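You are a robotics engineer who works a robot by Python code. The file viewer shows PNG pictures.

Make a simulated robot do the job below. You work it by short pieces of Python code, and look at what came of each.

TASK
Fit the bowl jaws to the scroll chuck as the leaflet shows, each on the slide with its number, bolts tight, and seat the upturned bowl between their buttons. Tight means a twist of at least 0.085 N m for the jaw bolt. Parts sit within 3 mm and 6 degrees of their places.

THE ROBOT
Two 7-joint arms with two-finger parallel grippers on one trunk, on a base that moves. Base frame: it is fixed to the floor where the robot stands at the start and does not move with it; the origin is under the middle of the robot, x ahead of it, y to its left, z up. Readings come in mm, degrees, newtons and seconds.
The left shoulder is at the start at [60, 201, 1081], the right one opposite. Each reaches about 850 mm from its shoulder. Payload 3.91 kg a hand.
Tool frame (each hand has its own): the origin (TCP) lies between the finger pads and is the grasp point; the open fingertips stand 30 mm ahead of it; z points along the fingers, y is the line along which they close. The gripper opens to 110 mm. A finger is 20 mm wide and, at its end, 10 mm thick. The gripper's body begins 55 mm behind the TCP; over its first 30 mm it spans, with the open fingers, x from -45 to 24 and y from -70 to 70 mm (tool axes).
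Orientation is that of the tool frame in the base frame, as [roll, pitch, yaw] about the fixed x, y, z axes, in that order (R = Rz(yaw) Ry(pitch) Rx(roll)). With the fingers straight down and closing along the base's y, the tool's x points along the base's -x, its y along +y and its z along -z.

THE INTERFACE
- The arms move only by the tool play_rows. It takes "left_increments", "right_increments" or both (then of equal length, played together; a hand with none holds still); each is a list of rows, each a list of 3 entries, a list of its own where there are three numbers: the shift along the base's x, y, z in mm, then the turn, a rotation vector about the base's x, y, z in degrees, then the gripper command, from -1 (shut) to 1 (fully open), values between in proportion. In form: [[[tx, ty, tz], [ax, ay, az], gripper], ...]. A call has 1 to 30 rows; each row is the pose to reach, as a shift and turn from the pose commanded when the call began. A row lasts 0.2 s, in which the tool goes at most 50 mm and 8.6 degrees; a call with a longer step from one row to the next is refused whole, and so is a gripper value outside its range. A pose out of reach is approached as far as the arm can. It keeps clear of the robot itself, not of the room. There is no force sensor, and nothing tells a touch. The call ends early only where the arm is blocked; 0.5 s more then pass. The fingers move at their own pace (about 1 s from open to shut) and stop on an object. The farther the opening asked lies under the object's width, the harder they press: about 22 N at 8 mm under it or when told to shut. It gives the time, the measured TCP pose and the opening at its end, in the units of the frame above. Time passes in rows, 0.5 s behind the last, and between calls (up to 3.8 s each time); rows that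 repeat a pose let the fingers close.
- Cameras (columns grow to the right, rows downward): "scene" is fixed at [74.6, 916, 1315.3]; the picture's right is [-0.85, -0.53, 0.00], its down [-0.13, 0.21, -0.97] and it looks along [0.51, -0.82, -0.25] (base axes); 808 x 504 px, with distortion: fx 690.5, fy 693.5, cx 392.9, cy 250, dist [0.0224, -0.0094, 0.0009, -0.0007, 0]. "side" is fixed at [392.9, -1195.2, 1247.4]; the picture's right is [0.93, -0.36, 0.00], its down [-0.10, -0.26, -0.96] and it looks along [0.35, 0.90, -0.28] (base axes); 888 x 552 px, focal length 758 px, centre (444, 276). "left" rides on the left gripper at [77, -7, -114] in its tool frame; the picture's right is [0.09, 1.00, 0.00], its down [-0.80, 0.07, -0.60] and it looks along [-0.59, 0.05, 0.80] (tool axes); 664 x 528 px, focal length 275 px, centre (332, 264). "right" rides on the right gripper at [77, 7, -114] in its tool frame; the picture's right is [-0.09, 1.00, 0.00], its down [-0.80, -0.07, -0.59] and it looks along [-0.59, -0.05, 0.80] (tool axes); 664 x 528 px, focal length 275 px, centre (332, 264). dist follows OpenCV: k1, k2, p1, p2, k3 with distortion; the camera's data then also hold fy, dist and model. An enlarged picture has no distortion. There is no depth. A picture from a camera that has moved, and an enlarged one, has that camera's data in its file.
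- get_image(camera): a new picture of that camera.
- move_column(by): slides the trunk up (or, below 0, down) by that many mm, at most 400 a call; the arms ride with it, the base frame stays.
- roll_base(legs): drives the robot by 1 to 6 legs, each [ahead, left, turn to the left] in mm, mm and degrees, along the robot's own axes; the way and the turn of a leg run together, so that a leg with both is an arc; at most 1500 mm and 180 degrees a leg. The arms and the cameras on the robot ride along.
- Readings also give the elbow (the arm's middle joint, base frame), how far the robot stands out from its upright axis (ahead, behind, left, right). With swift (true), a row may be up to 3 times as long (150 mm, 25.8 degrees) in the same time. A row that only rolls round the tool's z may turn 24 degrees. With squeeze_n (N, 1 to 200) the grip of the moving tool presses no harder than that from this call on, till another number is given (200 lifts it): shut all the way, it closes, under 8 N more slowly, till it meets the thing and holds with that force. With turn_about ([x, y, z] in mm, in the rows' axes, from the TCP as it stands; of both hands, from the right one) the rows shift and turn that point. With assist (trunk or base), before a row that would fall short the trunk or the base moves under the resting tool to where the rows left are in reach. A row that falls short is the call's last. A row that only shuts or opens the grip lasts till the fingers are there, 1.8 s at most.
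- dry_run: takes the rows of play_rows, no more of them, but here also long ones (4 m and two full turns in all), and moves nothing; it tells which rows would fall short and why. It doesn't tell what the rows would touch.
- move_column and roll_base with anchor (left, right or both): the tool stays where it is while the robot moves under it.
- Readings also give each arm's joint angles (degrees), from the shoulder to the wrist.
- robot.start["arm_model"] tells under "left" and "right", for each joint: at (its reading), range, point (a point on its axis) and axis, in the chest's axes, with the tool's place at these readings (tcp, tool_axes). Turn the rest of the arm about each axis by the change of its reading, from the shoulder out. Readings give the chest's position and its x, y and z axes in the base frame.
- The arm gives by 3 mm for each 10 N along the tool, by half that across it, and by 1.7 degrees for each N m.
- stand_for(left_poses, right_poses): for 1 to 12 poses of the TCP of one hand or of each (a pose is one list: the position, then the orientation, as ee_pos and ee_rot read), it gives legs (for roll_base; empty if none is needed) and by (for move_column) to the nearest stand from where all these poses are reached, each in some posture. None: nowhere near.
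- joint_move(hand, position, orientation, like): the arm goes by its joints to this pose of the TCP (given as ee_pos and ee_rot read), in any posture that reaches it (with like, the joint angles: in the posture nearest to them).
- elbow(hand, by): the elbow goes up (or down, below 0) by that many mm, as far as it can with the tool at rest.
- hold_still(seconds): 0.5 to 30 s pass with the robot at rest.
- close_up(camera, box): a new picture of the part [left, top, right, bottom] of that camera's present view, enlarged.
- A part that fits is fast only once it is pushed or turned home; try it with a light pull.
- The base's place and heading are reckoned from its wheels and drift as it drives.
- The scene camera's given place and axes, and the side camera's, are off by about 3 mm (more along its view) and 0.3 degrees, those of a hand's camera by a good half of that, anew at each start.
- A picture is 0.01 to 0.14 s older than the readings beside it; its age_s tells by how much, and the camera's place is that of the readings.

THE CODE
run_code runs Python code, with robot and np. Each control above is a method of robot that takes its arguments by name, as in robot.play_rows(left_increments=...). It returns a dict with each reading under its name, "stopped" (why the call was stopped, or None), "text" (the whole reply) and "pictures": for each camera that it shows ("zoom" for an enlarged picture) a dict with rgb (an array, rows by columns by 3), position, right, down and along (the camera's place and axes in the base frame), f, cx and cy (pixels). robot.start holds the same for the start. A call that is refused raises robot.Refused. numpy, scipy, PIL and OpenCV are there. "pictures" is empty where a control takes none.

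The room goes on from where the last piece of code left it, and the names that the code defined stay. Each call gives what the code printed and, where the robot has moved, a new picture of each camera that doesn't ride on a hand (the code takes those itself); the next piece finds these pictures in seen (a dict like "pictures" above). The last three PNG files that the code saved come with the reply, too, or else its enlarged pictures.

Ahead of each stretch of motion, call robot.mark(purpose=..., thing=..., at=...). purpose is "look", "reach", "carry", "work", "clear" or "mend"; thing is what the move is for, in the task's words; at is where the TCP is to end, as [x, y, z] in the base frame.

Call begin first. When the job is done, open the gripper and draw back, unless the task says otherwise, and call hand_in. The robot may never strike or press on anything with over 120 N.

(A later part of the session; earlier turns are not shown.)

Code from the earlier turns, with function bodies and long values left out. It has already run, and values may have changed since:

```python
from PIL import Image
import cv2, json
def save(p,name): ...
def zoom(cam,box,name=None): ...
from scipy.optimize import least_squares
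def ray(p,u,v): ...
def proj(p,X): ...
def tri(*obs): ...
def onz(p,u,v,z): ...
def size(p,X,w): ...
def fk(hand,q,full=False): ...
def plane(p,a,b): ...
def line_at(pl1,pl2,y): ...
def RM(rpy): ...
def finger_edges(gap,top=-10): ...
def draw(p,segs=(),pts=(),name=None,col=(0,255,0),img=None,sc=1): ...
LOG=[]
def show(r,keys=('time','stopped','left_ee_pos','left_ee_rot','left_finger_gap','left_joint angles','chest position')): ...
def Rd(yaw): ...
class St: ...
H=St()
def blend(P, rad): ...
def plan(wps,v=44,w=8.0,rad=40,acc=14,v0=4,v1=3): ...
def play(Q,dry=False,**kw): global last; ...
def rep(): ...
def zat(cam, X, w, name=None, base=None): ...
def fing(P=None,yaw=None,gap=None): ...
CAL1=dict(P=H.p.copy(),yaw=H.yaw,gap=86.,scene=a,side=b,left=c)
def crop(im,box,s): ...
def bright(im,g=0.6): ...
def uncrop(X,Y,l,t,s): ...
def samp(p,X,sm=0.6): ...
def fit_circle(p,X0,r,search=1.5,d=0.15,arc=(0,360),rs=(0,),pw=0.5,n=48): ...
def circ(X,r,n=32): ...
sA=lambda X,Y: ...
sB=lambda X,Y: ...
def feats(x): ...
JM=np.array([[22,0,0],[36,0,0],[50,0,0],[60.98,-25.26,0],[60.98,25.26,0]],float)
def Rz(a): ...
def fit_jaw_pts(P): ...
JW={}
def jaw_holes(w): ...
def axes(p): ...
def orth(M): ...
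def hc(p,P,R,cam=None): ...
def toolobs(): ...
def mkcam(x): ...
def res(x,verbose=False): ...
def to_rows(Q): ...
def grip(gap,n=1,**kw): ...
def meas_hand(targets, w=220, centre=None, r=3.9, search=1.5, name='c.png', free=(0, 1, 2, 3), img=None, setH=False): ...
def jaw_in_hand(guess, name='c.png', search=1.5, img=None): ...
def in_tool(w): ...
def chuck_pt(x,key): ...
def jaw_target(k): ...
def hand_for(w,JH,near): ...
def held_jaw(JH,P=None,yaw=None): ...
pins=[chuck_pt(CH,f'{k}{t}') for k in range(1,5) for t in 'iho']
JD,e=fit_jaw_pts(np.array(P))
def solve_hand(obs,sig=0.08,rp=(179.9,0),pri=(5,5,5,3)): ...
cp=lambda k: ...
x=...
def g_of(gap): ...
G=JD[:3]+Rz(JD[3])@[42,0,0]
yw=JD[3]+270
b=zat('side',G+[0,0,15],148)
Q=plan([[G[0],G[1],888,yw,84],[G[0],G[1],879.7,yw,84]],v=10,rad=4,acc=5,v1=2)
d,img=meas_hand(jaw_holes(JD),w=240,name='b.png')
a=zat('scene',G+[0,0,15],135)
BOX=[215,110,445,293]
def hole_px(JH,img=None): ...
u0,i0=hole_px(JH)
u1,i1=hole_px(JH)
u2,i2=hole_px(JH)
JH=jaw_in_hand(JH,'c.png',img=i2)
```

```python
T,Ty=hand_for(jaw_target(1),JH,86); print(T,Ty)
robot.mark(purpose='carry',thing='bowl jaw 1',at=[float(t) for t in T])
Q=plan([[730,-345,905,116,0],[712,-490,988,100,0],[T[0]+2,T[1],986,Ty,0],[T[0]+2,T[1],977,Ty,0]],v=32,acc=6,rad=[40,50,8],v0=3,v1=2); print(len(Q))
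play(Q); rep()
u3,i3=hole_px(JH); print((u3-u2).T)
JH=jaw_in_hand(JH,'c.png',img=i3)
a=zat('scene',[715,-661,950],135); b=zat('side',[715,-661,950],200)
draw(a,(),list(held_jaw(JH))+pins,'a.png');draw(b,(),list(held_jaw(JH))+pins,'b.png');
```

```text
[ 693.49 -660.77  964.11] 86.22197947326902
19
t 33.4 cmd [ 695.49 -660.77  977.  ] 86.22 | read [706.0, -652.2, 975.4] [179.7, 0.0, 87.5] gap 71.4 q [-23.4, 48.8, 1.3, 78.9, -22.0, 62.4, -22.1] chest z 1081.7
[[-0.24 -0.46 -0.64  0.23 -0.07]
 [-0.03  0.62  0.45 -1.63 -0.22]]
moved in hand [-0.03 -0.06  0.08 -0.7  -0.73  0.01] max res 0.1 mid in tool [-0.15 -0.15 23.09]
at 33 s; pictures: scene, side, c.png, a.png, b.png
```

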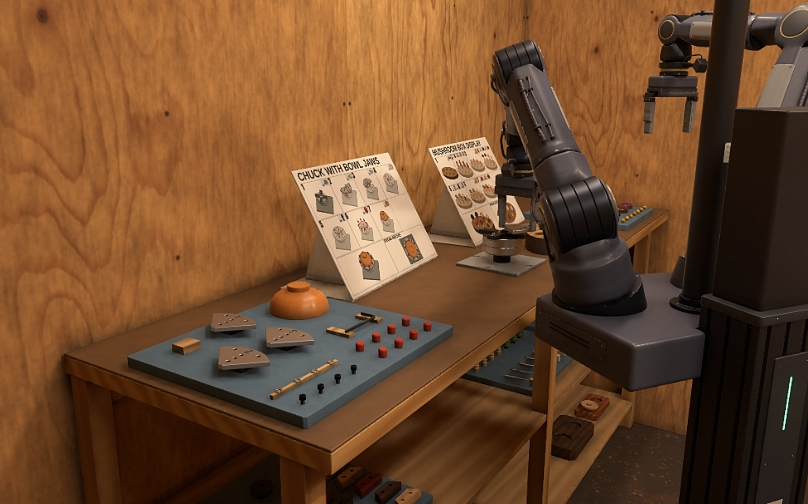

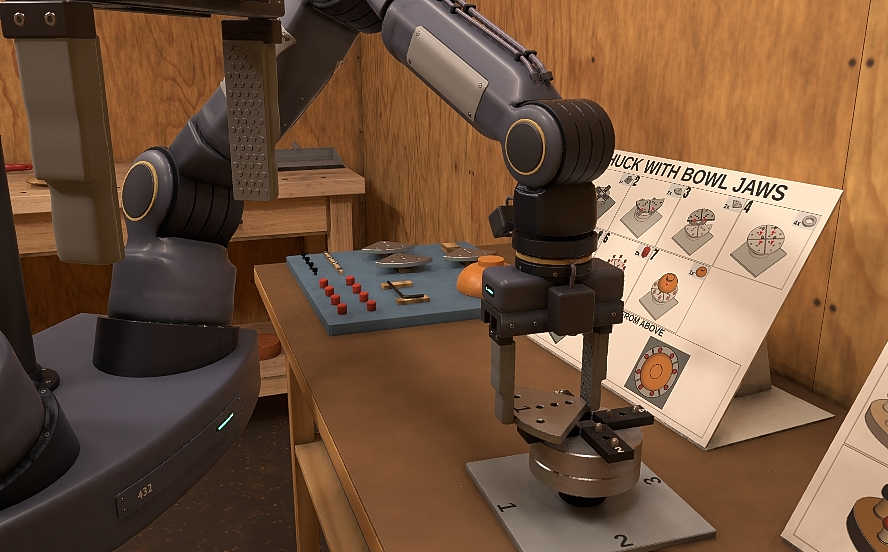

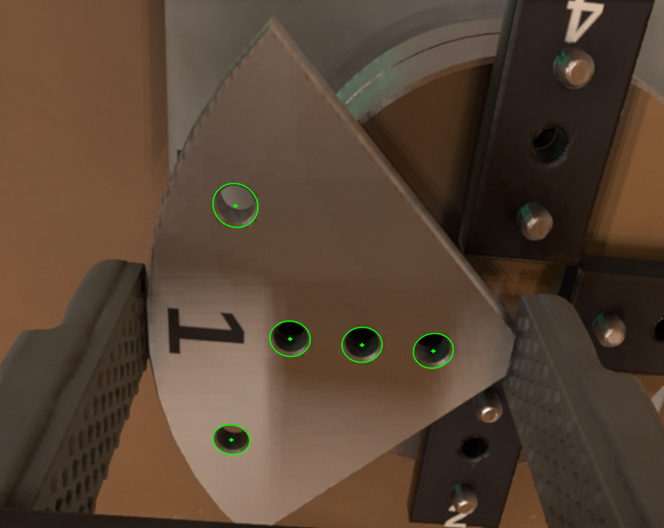

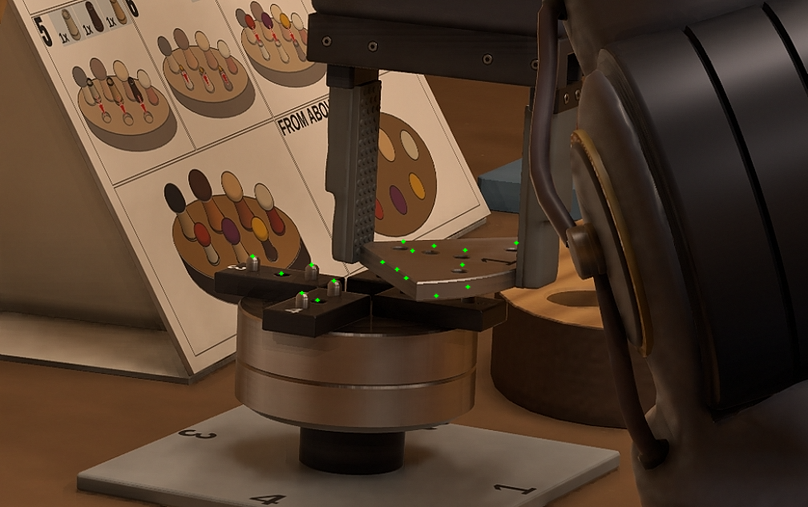

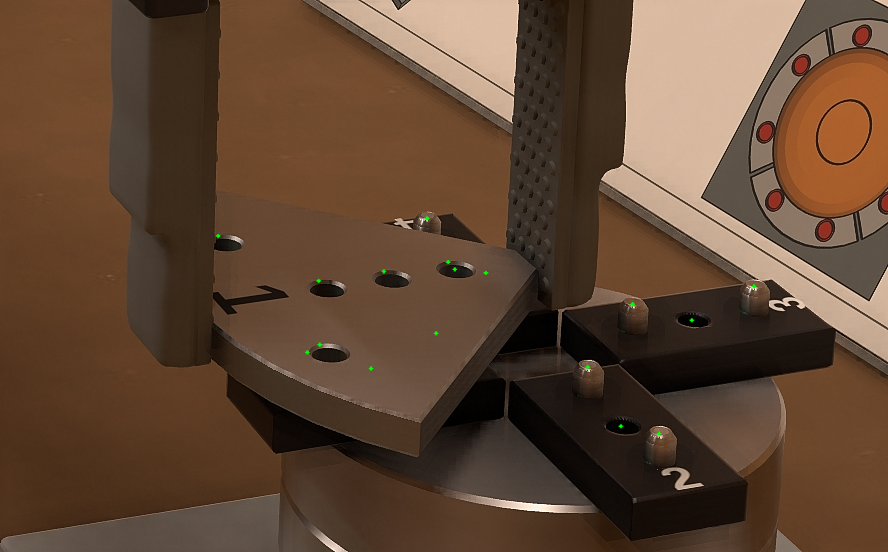

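```python
def jaw_fixed(pts,imgs,use,search=2.5,names=None):
    # pts: guessed hole places; use: per picture the holes to take. Gives jaw pose (x,y,z,yaw)
    w0,_=fit_jaw_pts(np.array(pts)); obs=[]
    for it in range(2):
        obs=[]; Hs=jaw_holes(w0)
        for im,ids in zip(imgs,use):
            for i in ids:
                cc,rr,ss=fit_circle(im,Hs[i],3.9,search=search if it==0 else 1.0,d=0.25); obs.append((im,proj(im,cc),i))
        f=lambda w:np.concatenate([(proj(im,jaw_holes(w)[i])-uv)/im['f']*np.linalg.norm(w[:3]-im['position']) for im,uv,i in obs])
        s=least_squares(f,w0,loss='soft_l1',f_scale=0.4); w0=s.x
    print('jaw',w0,'res',s.fun.round(1))
    if names:
        for im,n in zip(imgs,names): draw(im,[e for X in jaw_holes(w0) for e in circ(X,3.9)],(),n)
    return w0
def fit_jaw_pts(P):
    d=P[2]-P[0]; a0=np.degrees(np.arctan2(d[1],d[0]))
    s=least_squares(lambda x:((JM@Rz(x[3]).T+x[:3])-P).ravel(),[*(P[0]-Rz(a0)@[22,0,0]),a0]); return s.x,np.abs(s.fun).max()
wf=jaw_fixed(held_jaw(JH)+[1.5,0,-1.7],[a,b],[[0,1,2,3,4],[0,1,2,4]],names=['a.png','b.png'])
print('target',jaw_target(1))
pz=zoom('left',[340,110,530,261]); pz2=zoom('left',[340,200,450,287])
Hs=(H.p.copy(),H.yaw); H.p=H.p+[1.5,0,-1.7]
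d,_=meas_hand([cp(k) for k in('4o','4i','3i','3o')],r=1.6,search=2,img=pz,name='c.png')
Ph=H.p+d[:3]; Yh=H.yaw+d[3]; H.p,H.yaw=Hs
print('by hand camera',fit_jaw_pts(held_jaw(JH,Ph,Yh)))
```

```text
jaw [ 739.03 -663.07  951.78  177.03] res [-0.3 -0.  -0.4 -0.4 -0.1 -0.3 -0.1 -0.2  1.4  0.1 -0.3  0.1 -0.2  0.1 -0.1  0.2  0.2  0.2]
target [ 735.29 -663.82  941.04  176.  ]
hand is off by [ 0.59  0.14 -1.58 -0.04] max res mm 0.39
by hand camera (array([ 739.31, -663.73,  950.61,  175.96]), np.float64(0.16902775908829426))
at 33 s; pictures: a.png, b.png, c.png
```

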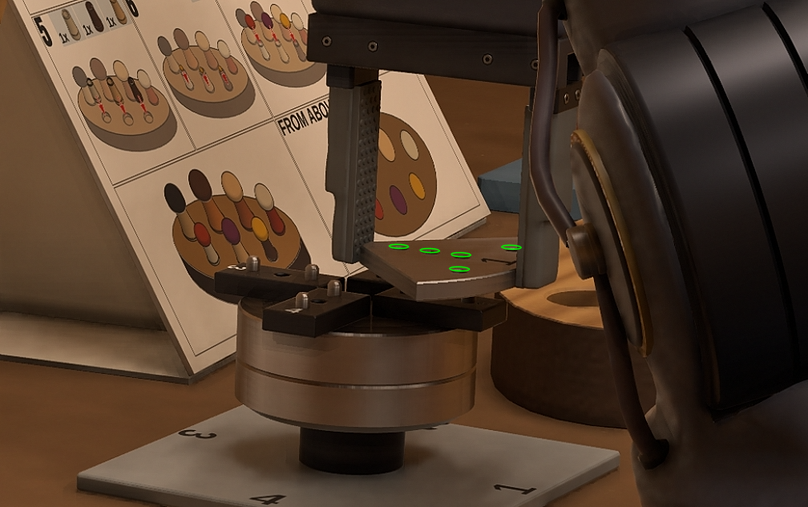

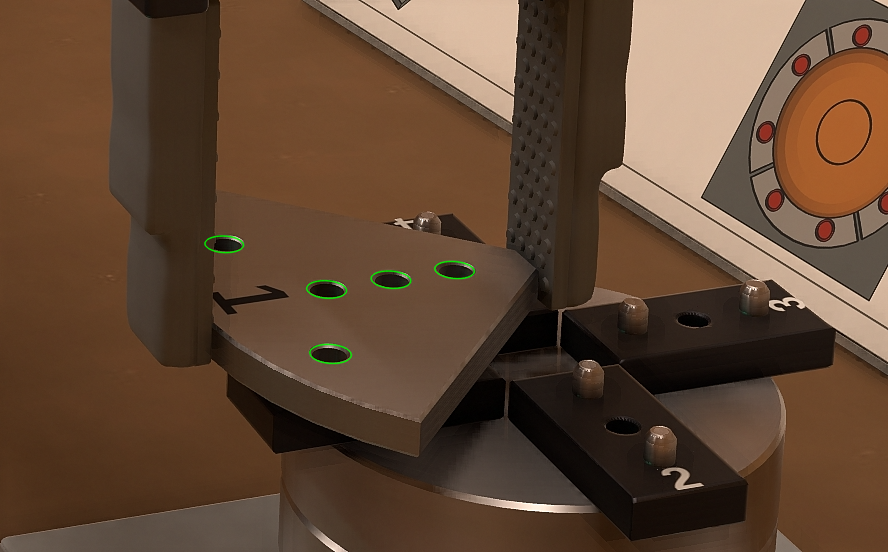

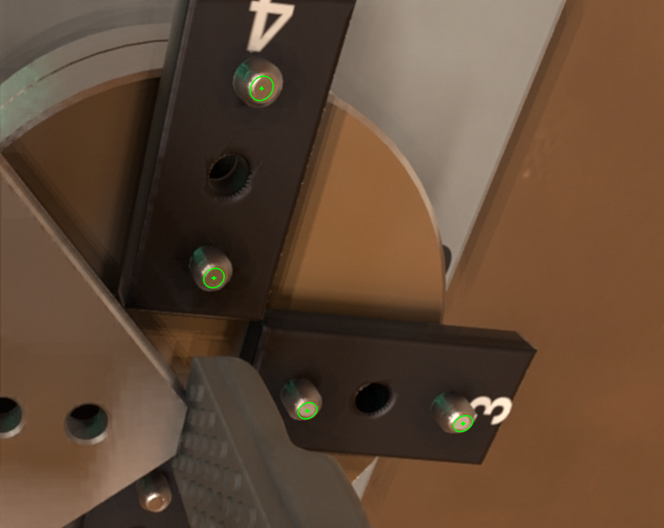

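```python
H.p=H.p+[1.85,0.1,-2.1]; print(H.p,T)
Q=plan([[T[0],T[1],972,Ty,0],[T[0],T[1],964.1,Ty,0]],v=3,acc=3,rad=1,v0=2,v1=1.5); print(Q)
play(Q); rep()
u4,i4=hole_px(JH); print((u4-u3).T); JH2=jaw_in_hand(JH,'c.png',img=i4)
a=zat('scene',[715,-661,945],135); b=zat('side',[705,-661,940],148)
wf=jaw_fixed(jaw_holes(jaw_target(1)),[a,b],[[0,1,2,3],[0,1,2,4]],names=['a.png','b.png'])
```

```text
[ 697.34 -660.67  974.9 ] [ 693.49 -660.77  964.11]
[[ 695.32 -660.72  973.38   86.22    0.  ]
 [ 693.54 -660.77  971.49   86.22    0.  ]
 [ 693.49 -660.77  968.83   86.22    0.  ]
 [ 693.49 -660.77  966.16   86.22    0.  ]
 [ 693.49 -660.77  964.1    86.22    0.  ]]
t 34.9 cmd [ 693.49 -660.77  964.1 ] 86.22 | read [701.5, -653.9, 965.4] [179.6, 0.0, 87.5] gap 71.4 q [-23.6, 49.6, 1.1, 79.8, -22.2, 60.9, -21.4] chest z 1081.7
[[ 0.2  -0.18 -0.14 -0.17 -0.03]
 [-0.24  0.1  -0.21  0.31 -0.11]]
moved in hand [ 0.05 -0.01 -0.09  0.14  0.27 -0.01] max res 0.11 mid in tool [-0.1  -0.16 23.01]
jaw [ 735.12 -663.41  941.49  177.06] res [-0.3 -0.3 -0.6 -0.4 -0.1 -0.4 -0.2 -0.4 -0.5  0.3 -0.4  0.4 -0.3  0.4  0.   0.4]
at 35 s; pictures: scene, side, c.png, a.png, b.png
```

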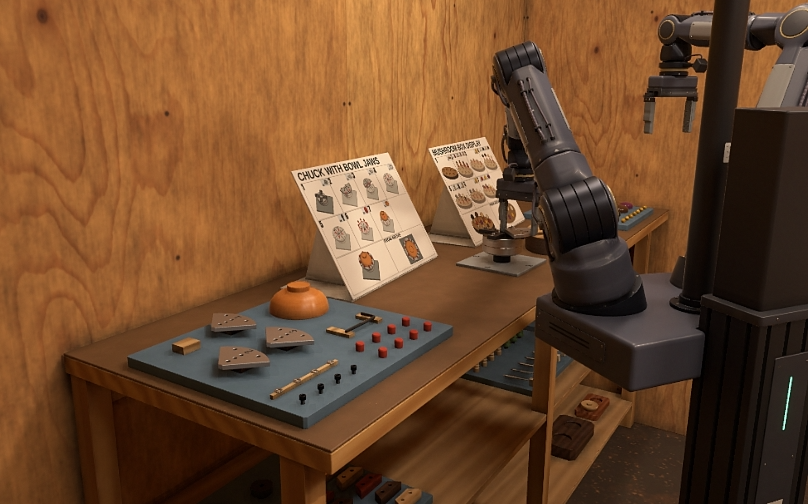

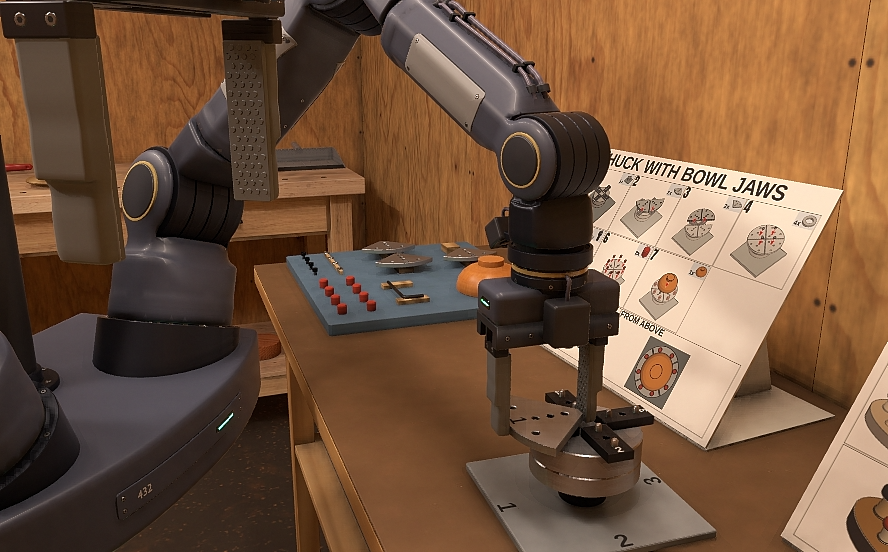

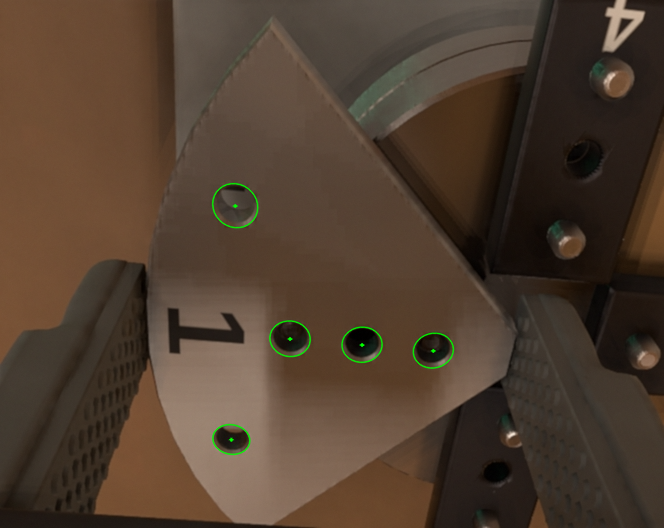

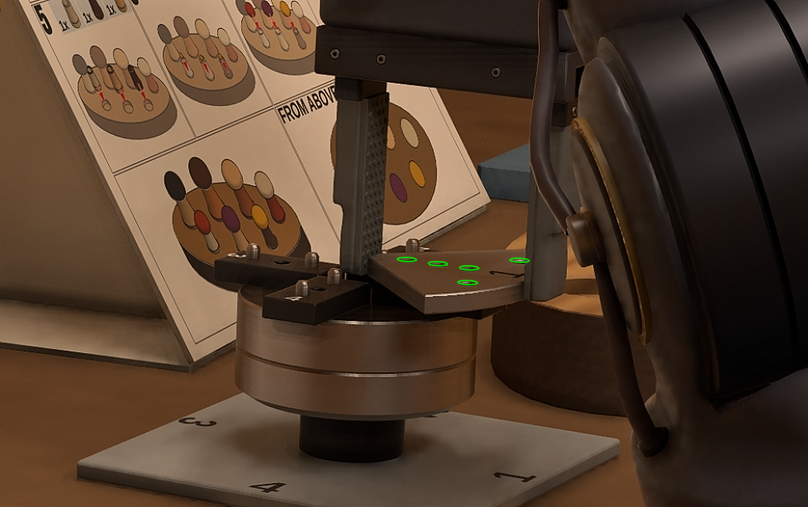

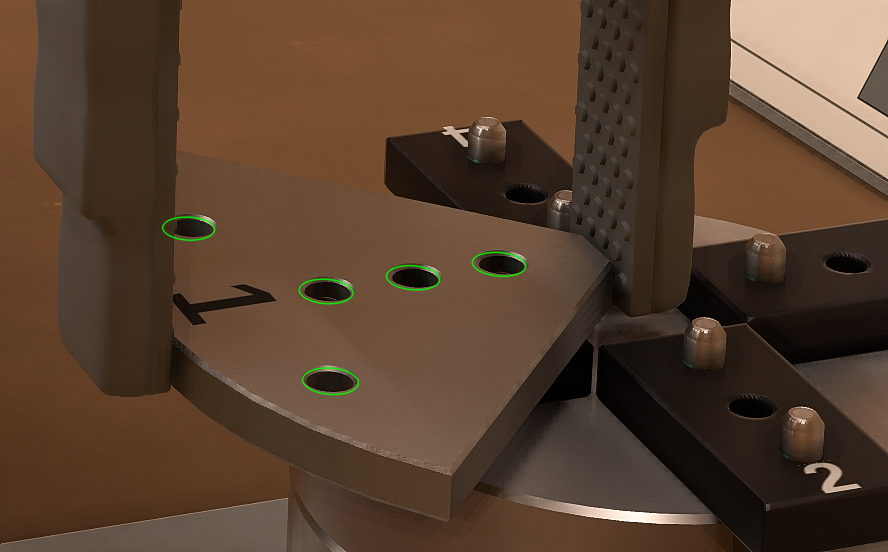

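```python
robot.mark(purpose='work',thing='bowl jaw 1',at=[float(T[0]),float(T[1]),962])
play([[T[0],T[1],963,Ty,0],[T[0],T[1],962,Ty,0]]); rep()
b=zat('side',[705,-661,940],148);a=zat('scene',[715,-661,945],135)
wf=jaw_fixed(jaw_holes(jaw_target(1)),[a,b],[[0,1,2,3],[0,1,2,4]])
robot.mark(purpose='clear',thing='bowl jaw 1',at=[float(T[0]),float(T[1]),990])
play([[T[0],T[1],963.5,Ty,0],[T[0],T[1],963.5,Ty,79]]); rep()
b=zat('side',[705,-661,940],148);a=zat('scene',[715,-661,945],135)
wf=jaw_fixed(jaw_holes(jaw_target(1)),[a,b],[[0,1,2,3],[0,1,2,4]],names=['a.png','b.png'])
```

```text
t 35.4 cmd [ 693.49 -660.77  962.  ] 86.22 | read [701.5, -653.9, 964.9] [179.7, -0.1, 87.5] gap 71.4 q [-23.5, 49.7, 1.1, 79.8, -22.2, 60.8, -21.4] chest z 1081.7
jaw [ 735.1  -663.47  940.95  176.93] res [-0.3 -0.4 -0.3 -0.4 -0.2 -0.4 -0.1 -0.4 -0.5  0.3 -0.4  0.4 -0.3  0.4  0.   0.4]
t 36.2 cmd [ 693.49 -660.77  963.5 ] 86.22 | read [702.4, -651.7, 964.5] [179.7, -0.1, 87.5] gap 79.3 q [-23.5, 49.5, 1.1, 80.1, -22.2, 60.8, -21.4] chest z 1081.7
jaw [ 734.76 -663.18  940.96  176.86] res [-0.5 -0.4 -0.3 -0.4 -0.3 -0.4 -0.1 -0.4 -0.4  0.3 -0.4  0.4 -0.3  0.5 -0.   0.5]
at 36 s; pictures: scene, side, a.png, b.png
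```

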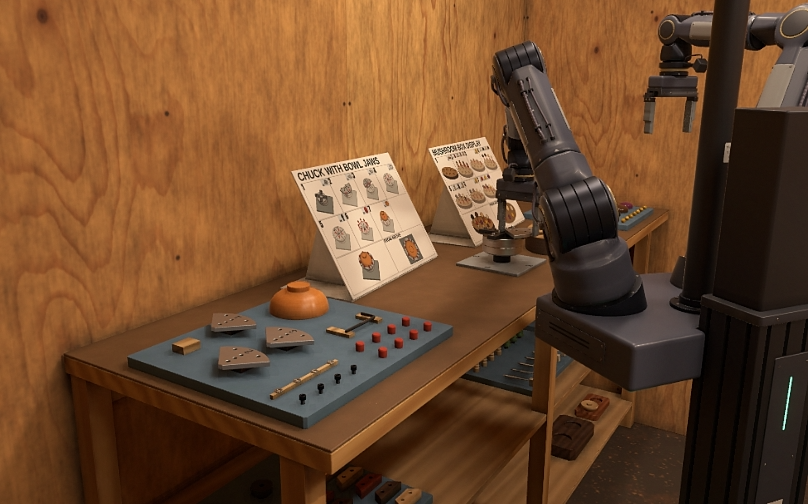

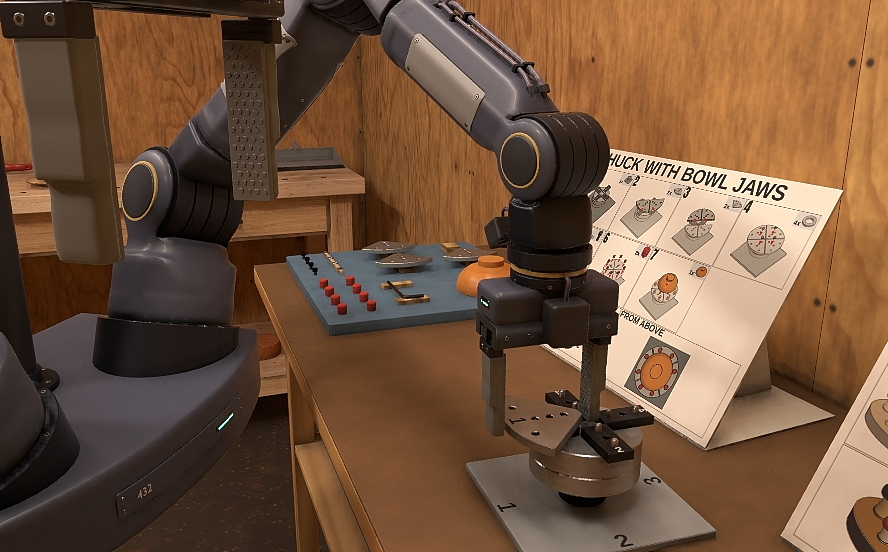

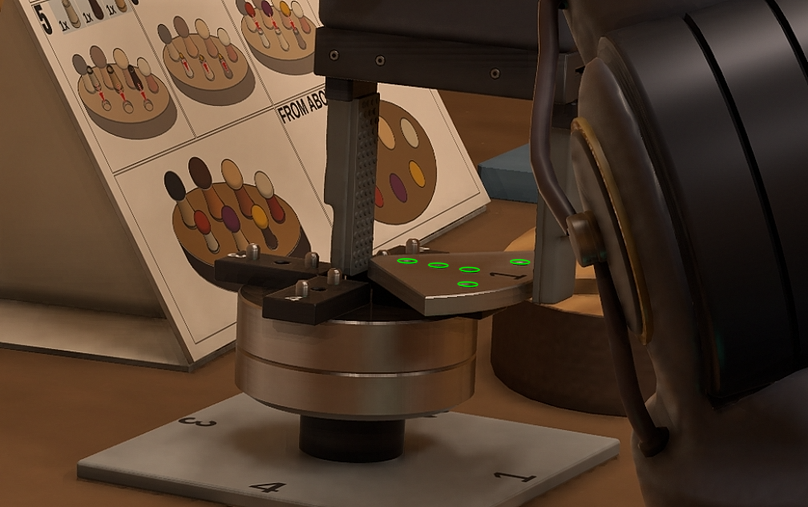

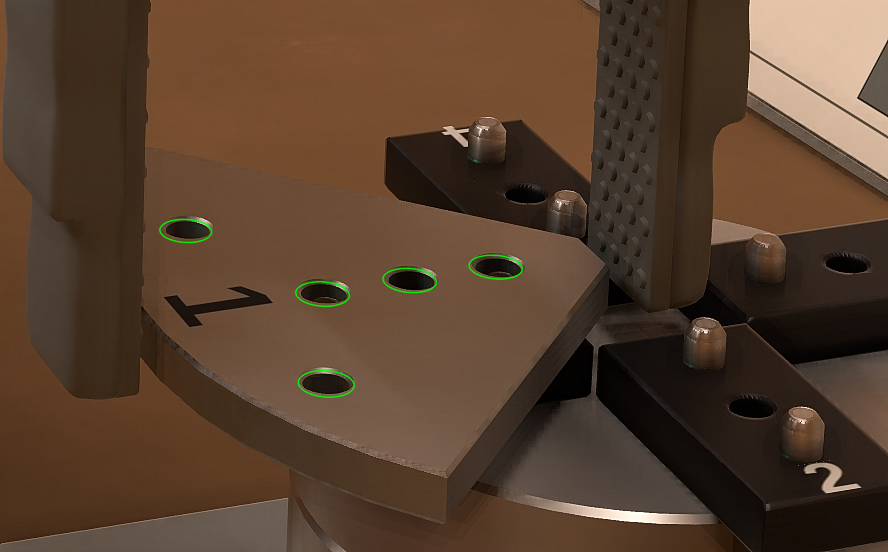

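```python
JS={1:wf.copy()}
H.dth=0.6
def jaw_grasp(k,shift,depth,flip=False):
    w=JW[k]; G=w[:3]+Rz(w[3])@[42,shift,30-depth]; return G,w[3]+270
G,yw=jaw_grasp(2,5.3,9); print(G,yw)
robot.mark(purpose='reach',thing='bowl jaw 2',at=[float(t) for t in G])
Q=plan([[H.p[0],H.p[1],1000,H.yaw,79],[G[0]-8,G[1]-60,975,yw-4,84],[G[0],G[1],950,yw,84],[G[0],G[1],929,yw,84]],rad=[18,40,12]); print(len(Q)); r=play(Q,dry=True)
assert 'every row' in r['text']
play(Q); rep()
d,img=meas_hand(jaw_holes(JW[2]),w=240,search=3.5)
```

```text
[814.39 194.16 910.95] 178.65
25
every row is in reach
t 42.4 cmd [814.39 194.16 929.  ] 178.65 | read [813.4, 205.0, 929.0] [179.8, -0.2, 179.6] gap 83.4 q [69.2, 44.1, -32.1, 48.8, 22.4, 71.6, -59.1] chest z 1080.9
hand is off by [ 2.56 -0.74  0.86  0.05] max res mm 0.05
at 42 s; pictures: scene, side, c.png
```

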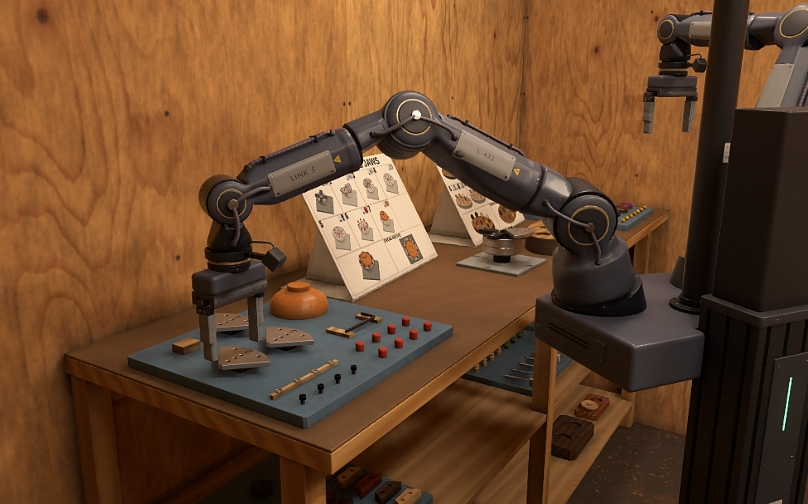

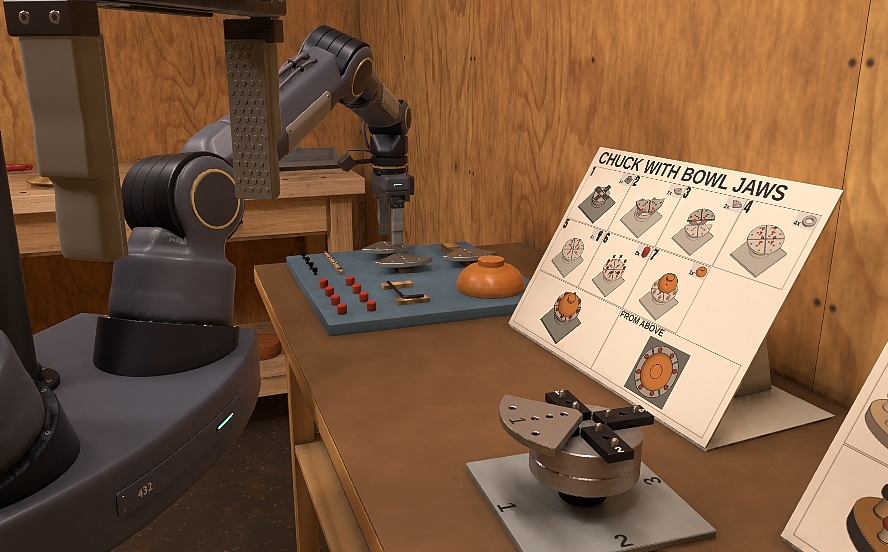

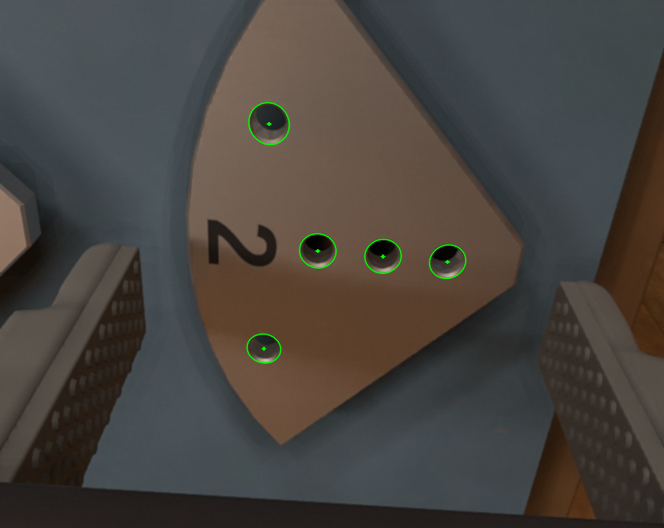

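```python
H.p=H.p+d[:3]; H.yaw+=d[3]; H.dth=0.77
Q=plan([[G[0],G[1],921,yw,84],[G[0],G[1],G[2]-0.5,yw,84]],v=10,rad=4,acc=5,v1=2); play(Q); rep()
d,img=meas_hand(jaw_holes(JW[2]),w=240,name=None,setH=True)
grip(0); rep()
d,img=meas_hand(jaw_holes(JW[2]),w=240,name=None)
JH=jaw_in_hand(in_tool(JW[2]),'c.png'); u0,i0=hole_px(JH)
```

```text
t 43.4 cmd [814.39 194.16 910.45] 178.65 | read [811.6, 203.9, 909.6] [179.9, -0.2, 179.6] gap 83.4 q [68.8, 45.8, -33.4, 50.0, 24.4, 69.4, -60.3] chest z 1081.9
hand is off by [ 0.28 -0.84 -0.12  0.1 ] max res mm 0.09
t 44.7 cmd [814.67 193.31 910.32] 178.75 | read [812.0, 204.2, 909.6] [179.7, -0.1, 179.6] gap 71.5 q [68.8, 45.8, -33.4, 50.1, 24.4, 69.1, -60.2] chest z 1081.9
hand is off by [ 0.16  0.97 -0.06 -0.01] max res mm 0.11
moved in hand [-0.07 -1.    0.36 -0.25 -0.81 -0.12] max res 0.09 mid in tool [ 5.53 -0.15 20.73]
at 45 s; pictures: scene, side, c.png
```

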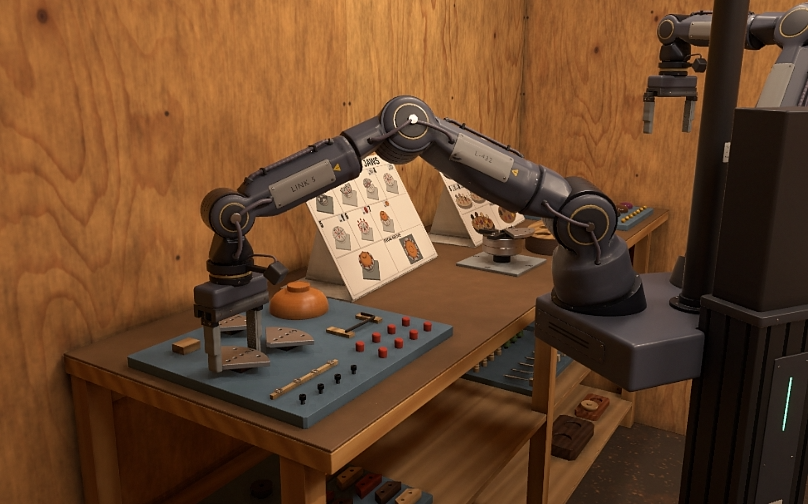

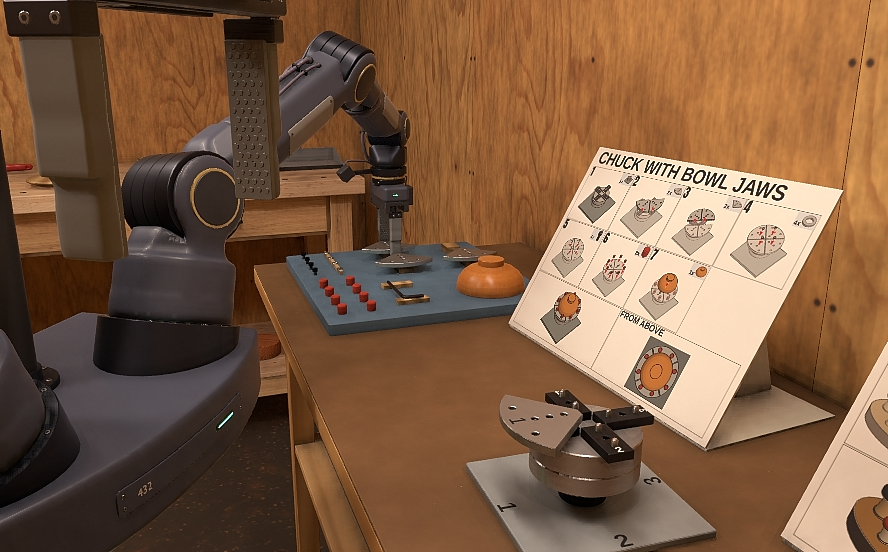

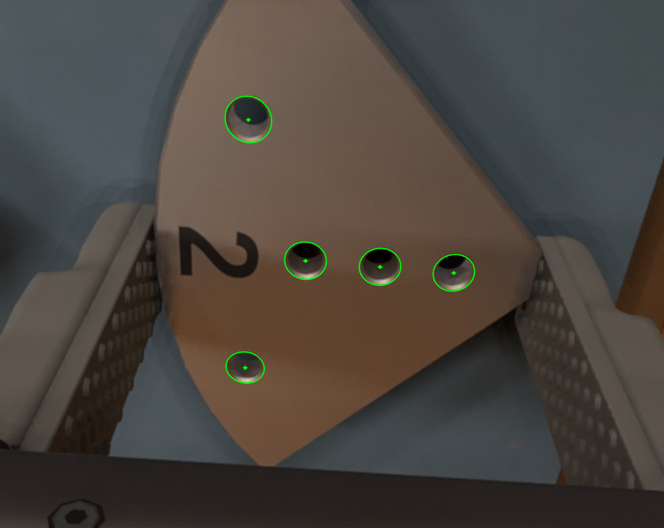

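```python
T,Ty=hand_for(jaw_target(2),JH,176); print(T,Ty)
robot.mark(purpose='carry',thing='bowl jaw 2',at=[float(t) for t in T])
Q=plan([[H.p[0],H.p[1],942,H.yaw,0],[765,-230,945,177.5,0],[745,-520,992,Ty,0],[T[0],T[1],990,Ty,0],[T[0],T[1],979,Ty,0]],v=36,acc=7,rad=[16,80,50,9],v0=3,v1=2); print(len(Q))
r=play(Q,dry=True); assert 'every row' in r['text']
play(Q); rep()
u1,i1=hole_px(JH); print((u1-u0).T)
JH=jaw_in_hand(JH,'c.png',img=i1)
a=zat('scene',[725,-690,950],135); b=zat('side',[730,-690,950],170)
wf=jaw_fixed(held_jaw(JH),[a,b],[[0,1,2,3,4],[0,1,2,3,4]],search=3,names=['a.png','b.png']); print(jaw_target(2))
```

```text
[ 737.89 -705.95  961.75] 175.9871627505365
33
every row is in reach
t 53.5 cmd [ 737.89 -705.95  979.  ] 175.99 | read [747.6, -696.3, 980.2] [179.6, 0.1, 176.9] gap 71.5 q [-35.0, 60.4, -25.3, 60.2, 3.0, 69.5, 50.1] chest z 1080.5
[[-5.81 -3.13  1.66  2.83  1.26]
 [-8.53 -8.64 -8.72 -9.67 -6.52]]
moved in hand [-1.04 -0.28  5.66 -2.   -5.79 -0.31] max res 0.33 mid in tool [ 4.49 -0.43 26.39]
jaw [ 734.49 -662.96  952.98  -93.91] res [-0.3 -0.4 -0.2 -0.4 -0.1 -0.4 -0.6 -0.3 -0.1 -0.4 -0.3  0.6 -0.3  0.5 -0.3  0.4 -0.2  0.2  0.1  0.2]
[ 735.29 -663.82  941.04  266.  ]
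at 54 s; pictures: scene, side, c.png, a.png, b.png
```

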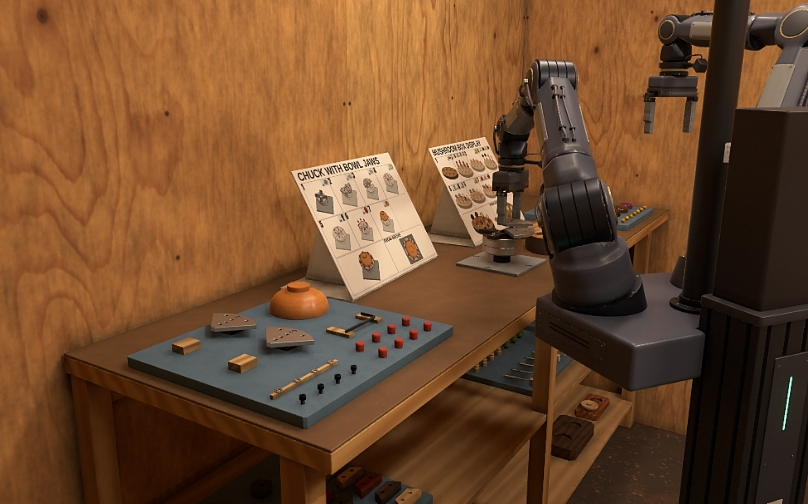

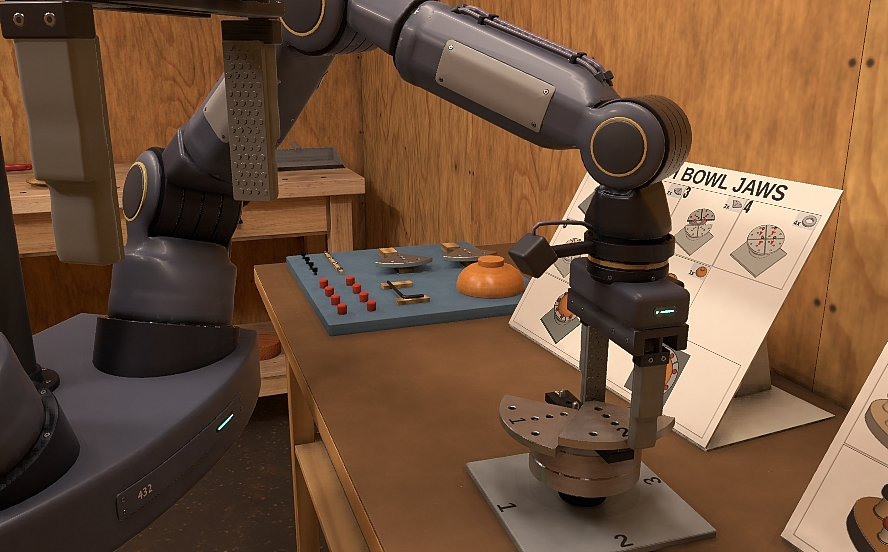

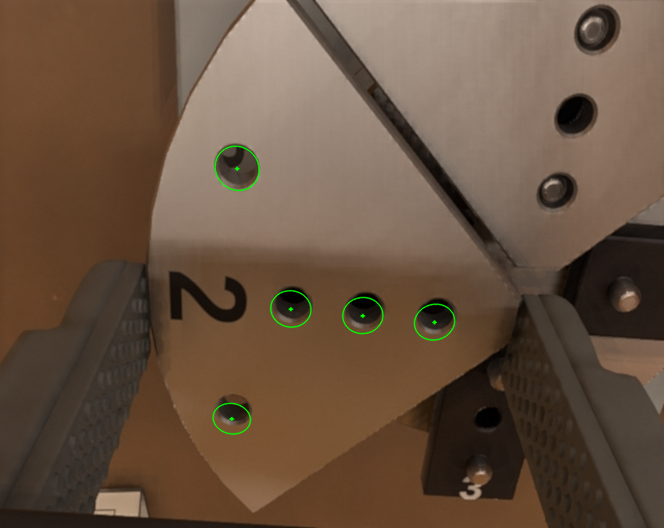

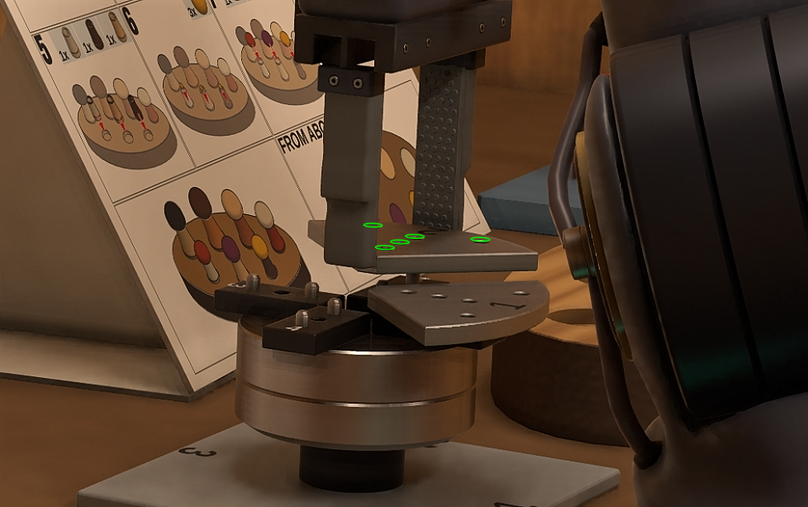

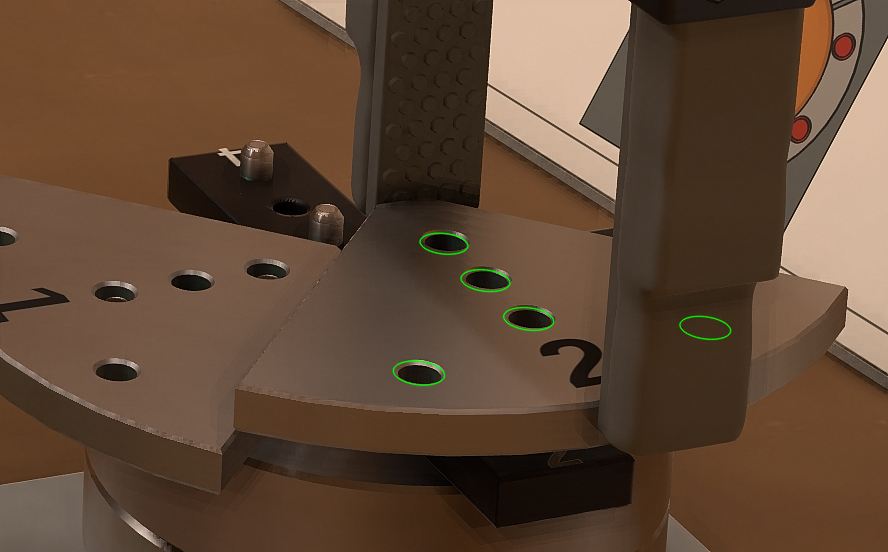

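```python
JH=jaw_in_hand(JH,None,img=i1,search=2); JH=jaw_in_hand(JH,'c.png',img=i1,search=1)
print('tilt',np.degrees(JH[1][:2,2]))
wf=jaw_fixed(jaw_holes(wf),[a,b],[[0,1,2,3,4],[0,1,2,3]],search=1)
a1=a; b1=zat('side',[700,-661,940],148)
w1=jaw_fixed(jaw_holes(JS[1]),[a,b1],[[0,1,2,3,4],[0,1,2,3,4]],search=1)
print('mid offset',jaw_holes(wf)[1]-jaw_holes(jaw_target(2))[1],' jaw 1:',jaw_holes(w1)[1]-jaw_holes(jaw_target(1))[1])
hz=zoom('left',[300,30,480,173]); 
d,_=meas_hand(jaw_holes(w1)[[0,1,2,3]],img=hz,search=2.5,name='b.png')
w=fit_jaw_pts(held_jaw(JH,H.p+d[:3],H.yaw+d[3]))[0]; print('by hand cam',w,jaw_holes(w)[1]-jaw_holes(jaw_target(2))[1])
for l in LOG[-3:]: print(l[0],l[3]['time'],l[3]['left_joint angles'],l[3]['left_elbow'])
```

```text
moved in hand [ 1.28  0.29 -0.58  2.14  5.96  0.24] max res 0.12 mid in tool [ 5.77 -0.14 25.81]
moved in hand [ 0.06 -0.01 -0.1   0.2   0.34  0.08] max res 0.12 mid in tool [ 5.83 -0.15 25.71]
tilt [0.3  0.08]
jaw [ 734.62 -663.16  953.15  -94.09] res [-0.1 -0.4 -0.2 -0.  -0.  -0.3 -0.7 -0.4 -0.  -0.3 -0.1  0.5 -0.2  0.5 -0.2  0.3 -0.2  0.1]
jaw [ 734.21 -664.51  941.4   176.46] res [-0.6 -0.5 -0.3 -0.6 -0.3 -0.6 -0.4 -0.6 -0.1 -0.6 -0.3  0.5 -0.3  0.5 -0.3  0.6 -0.3  0.6 -0.2  0.6]
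mid offset [-0.73  0.66 12.1 ]  jaw 1: [-1.1  -0.97  0.36]
hand is off by [-1.08 -0.06  1.16 -0.05] max res mm 0.07
by hand cam [ 733.96 -663.85  954.46  -94.06] [-1.37 -0.03 13.42]
[814.67 193.31 910.32] 44.7 [68.8, 45.8, -33.4, 50.1, 24.4, 69.1, -60.2] [665.5, -50.2, 1226.0]
[ 760.55 -294.94  955.62] 49.3 [-12.6, 17.9, -39.9, 115.4, -10.4, 42.5, 14.5] [559.2, -225.1, 1392.3]
[ 737.89 -705.95  979.  ] 53.5 [-35.0, 60.4, -25.3, 60.2, 3.0, 69.5, 50.1] [569.6, -462.8, 1295.0]
at 54 s; pictures: c.png, b.png
```

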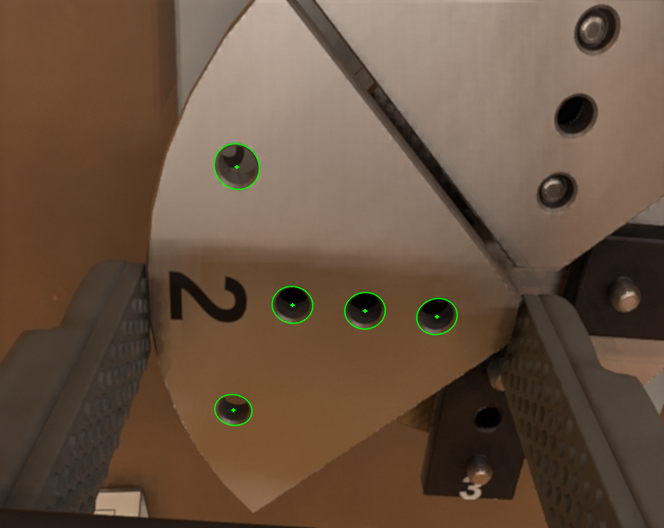

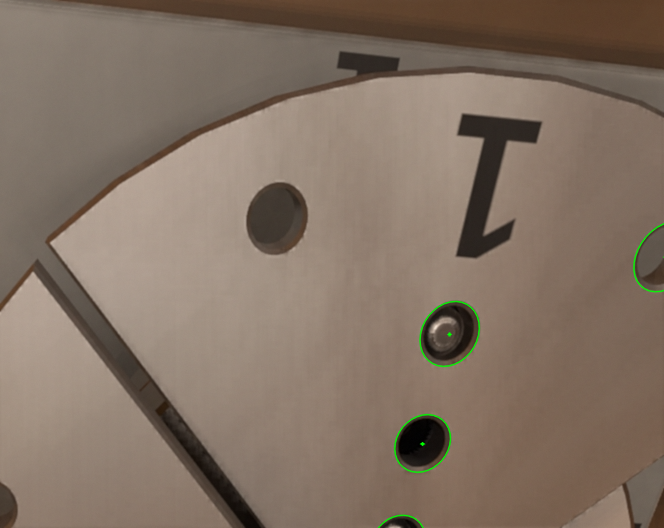

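```python
def montage(items,name='c.png',half=45,sc=4,cols=4,g=0.6):
    # items: (picture, world point); crops about the predicted place, with a cross at it
    tiles=[];org=[]
    for p,X in items:
        u,v=proj(p,X); l=int(round(u))-half; t=int(round(v))-half
        im=cv2.copyMakeBorder(p['rgb'],200,200,200,200,cv2.BORDER_CONSTANT)
        T=bright(crop(im,(l+200,t+200,l+200+2*half,t+200+2*half),sc),g).copy()
        x=int(round((u-l+.5)*sc-.5)); y=int(round((v-t+.5)*sc-.5))
        cv2.drawMarker(T,(x,y),(0,255,0),cv2.MARKER_CROSS,12,1); tiles.append(T); org.append((l,t))
    while len(tiles)%cols: tiles.append(np.zeros_like(tiles[0]))
    Image.fromarray(np.vstack([np.hstack(tiles[i:i+cols]) for i in range(0,len(tiles),cols)])).save(name)
    S=2*half*sc
    def back(X,Y):
        i=int(Y//S)*cols+int(X//S); return i,uncrop(X%S,Y%S,*org[i],sc)
    return back
Pg=H.p+[-0.8,0,0.3]; Rg=RM([179.8,0,H.yaw])
base=hc(CAL1['full'],Pg,Rg)
keys=['1o','1i','4i','3o','4o']
ims=[hc(zat('left',cp(k),110,base=base),Pg,Rg) for k in keys]
back=montage([(im,cp(k)) for im,k in zip(ims,keys)],cols=3)
```

```text
at 54 s; pictures: c.png
```

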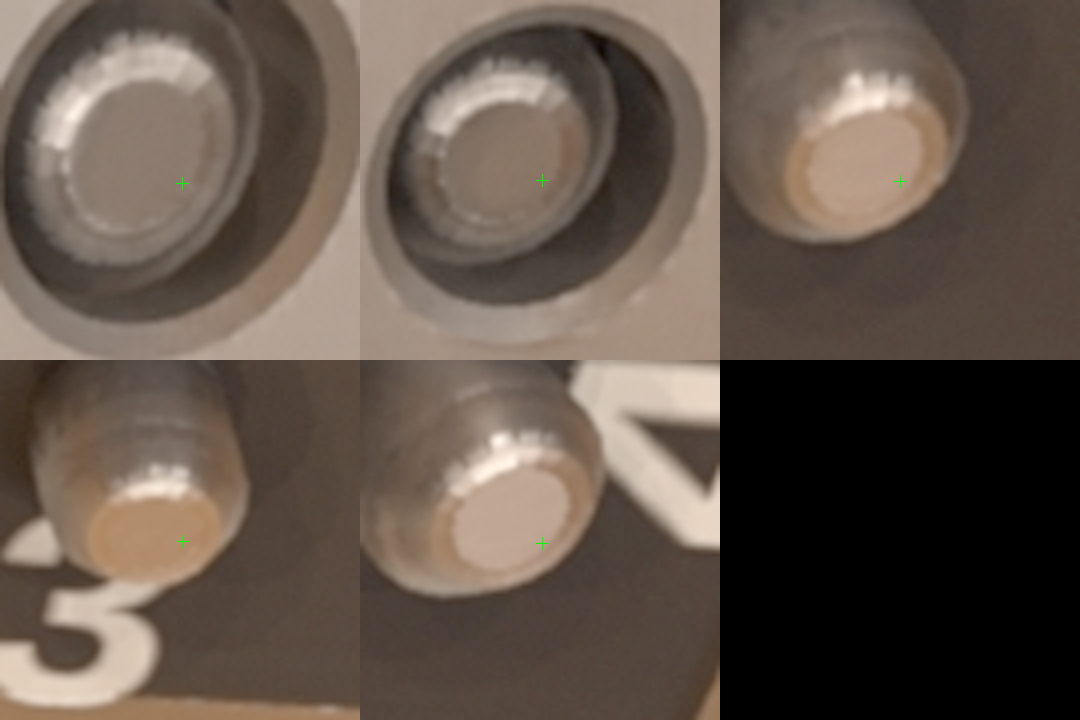

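```python
obs=[]
for XY in [(139,157),(501,161),(864,163),(155,536),(512,519)]:
    i,uv=back(*XY); obs.append((ims[i],uv,cp(keys[i])))
x=solve_hand(obs,rp=(179.75,0.0))
Ph=H.p+x[:3]; Rh=RM([179.75+x[4],x[5],H.yaw+x[3]])
hj=(JM@JH[1].T+JH[0])@Rh.T+Ph; print(hj-jaw_holes(jaw_target(2)))
```

```text
off [-0.36  0.91 -0.12 -0.12 -0.15 -0.02] res mm [-0.08 -0.02  0.03 -0.01  0.07  0.02 -0.   -0.07 -0.01  0.08]
[[-0.6   1.12 12.24]
 [-0.64  1.12 12.16]
 [-0.67  1.12 12.08]
 [-0.69  1.18 11.9 ]
 [-0.7   1.06 12.15]]
at 54 s; pictures: none, as the robot has not moved
```

```python
H.p=H.p+x[:3]; H.yaw+=x[3]
T=H.p+[0.65,-1.05,-12.15]; Ty=H.yaw
Q=plan([[T[0],T[1],T[2]+9,Ty,0],[T[0],T[1],T[2]-1.5,Ty,0]],v=3,acc=3,rad=1,v0=2,v1=1.5); play(Q); rep()
JH=jaw_in_hand(JH,'c.png',img=zoom('left',BOX))
a=zat('scene',[725,-690,945],135); b=zat('side',[730,-690,940],170)
wf=jaw_fixed(jaw_holes(jaw_target(2)),[a,b],[[0,1,2,3],[0,1,2,3]],names=['a.png','b.png'])
```

```text
t 54.8 cmd [ 738.18 -706.1   965.23] 175.87 | read [748.6, -697.6, 966.8] [180.0, 0.1, 176.7] gap 71.5 q [-34.5, 61.2, -25.1, 60.8, 3.2, 67.7, 49.9] chest z 1080.6
moved in hand [ 0.12 -0.01 -0.2   0.36  0.06  0.04] max res 0.02 mid in tool [ 5.95 -0.15 25.52]
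jaw [ 735.18 -663.75  941.02  -93.96] res [-0.3 -0.5 -0.3 -0.5 -0.2 -0.4 -0.2 -0.5 -0.2  0.5 -0.3  0.4 -0.3  0.4 -0.1  0.3]
at 55 s; pictures: scene, side, c.png, a.png, b.png
```

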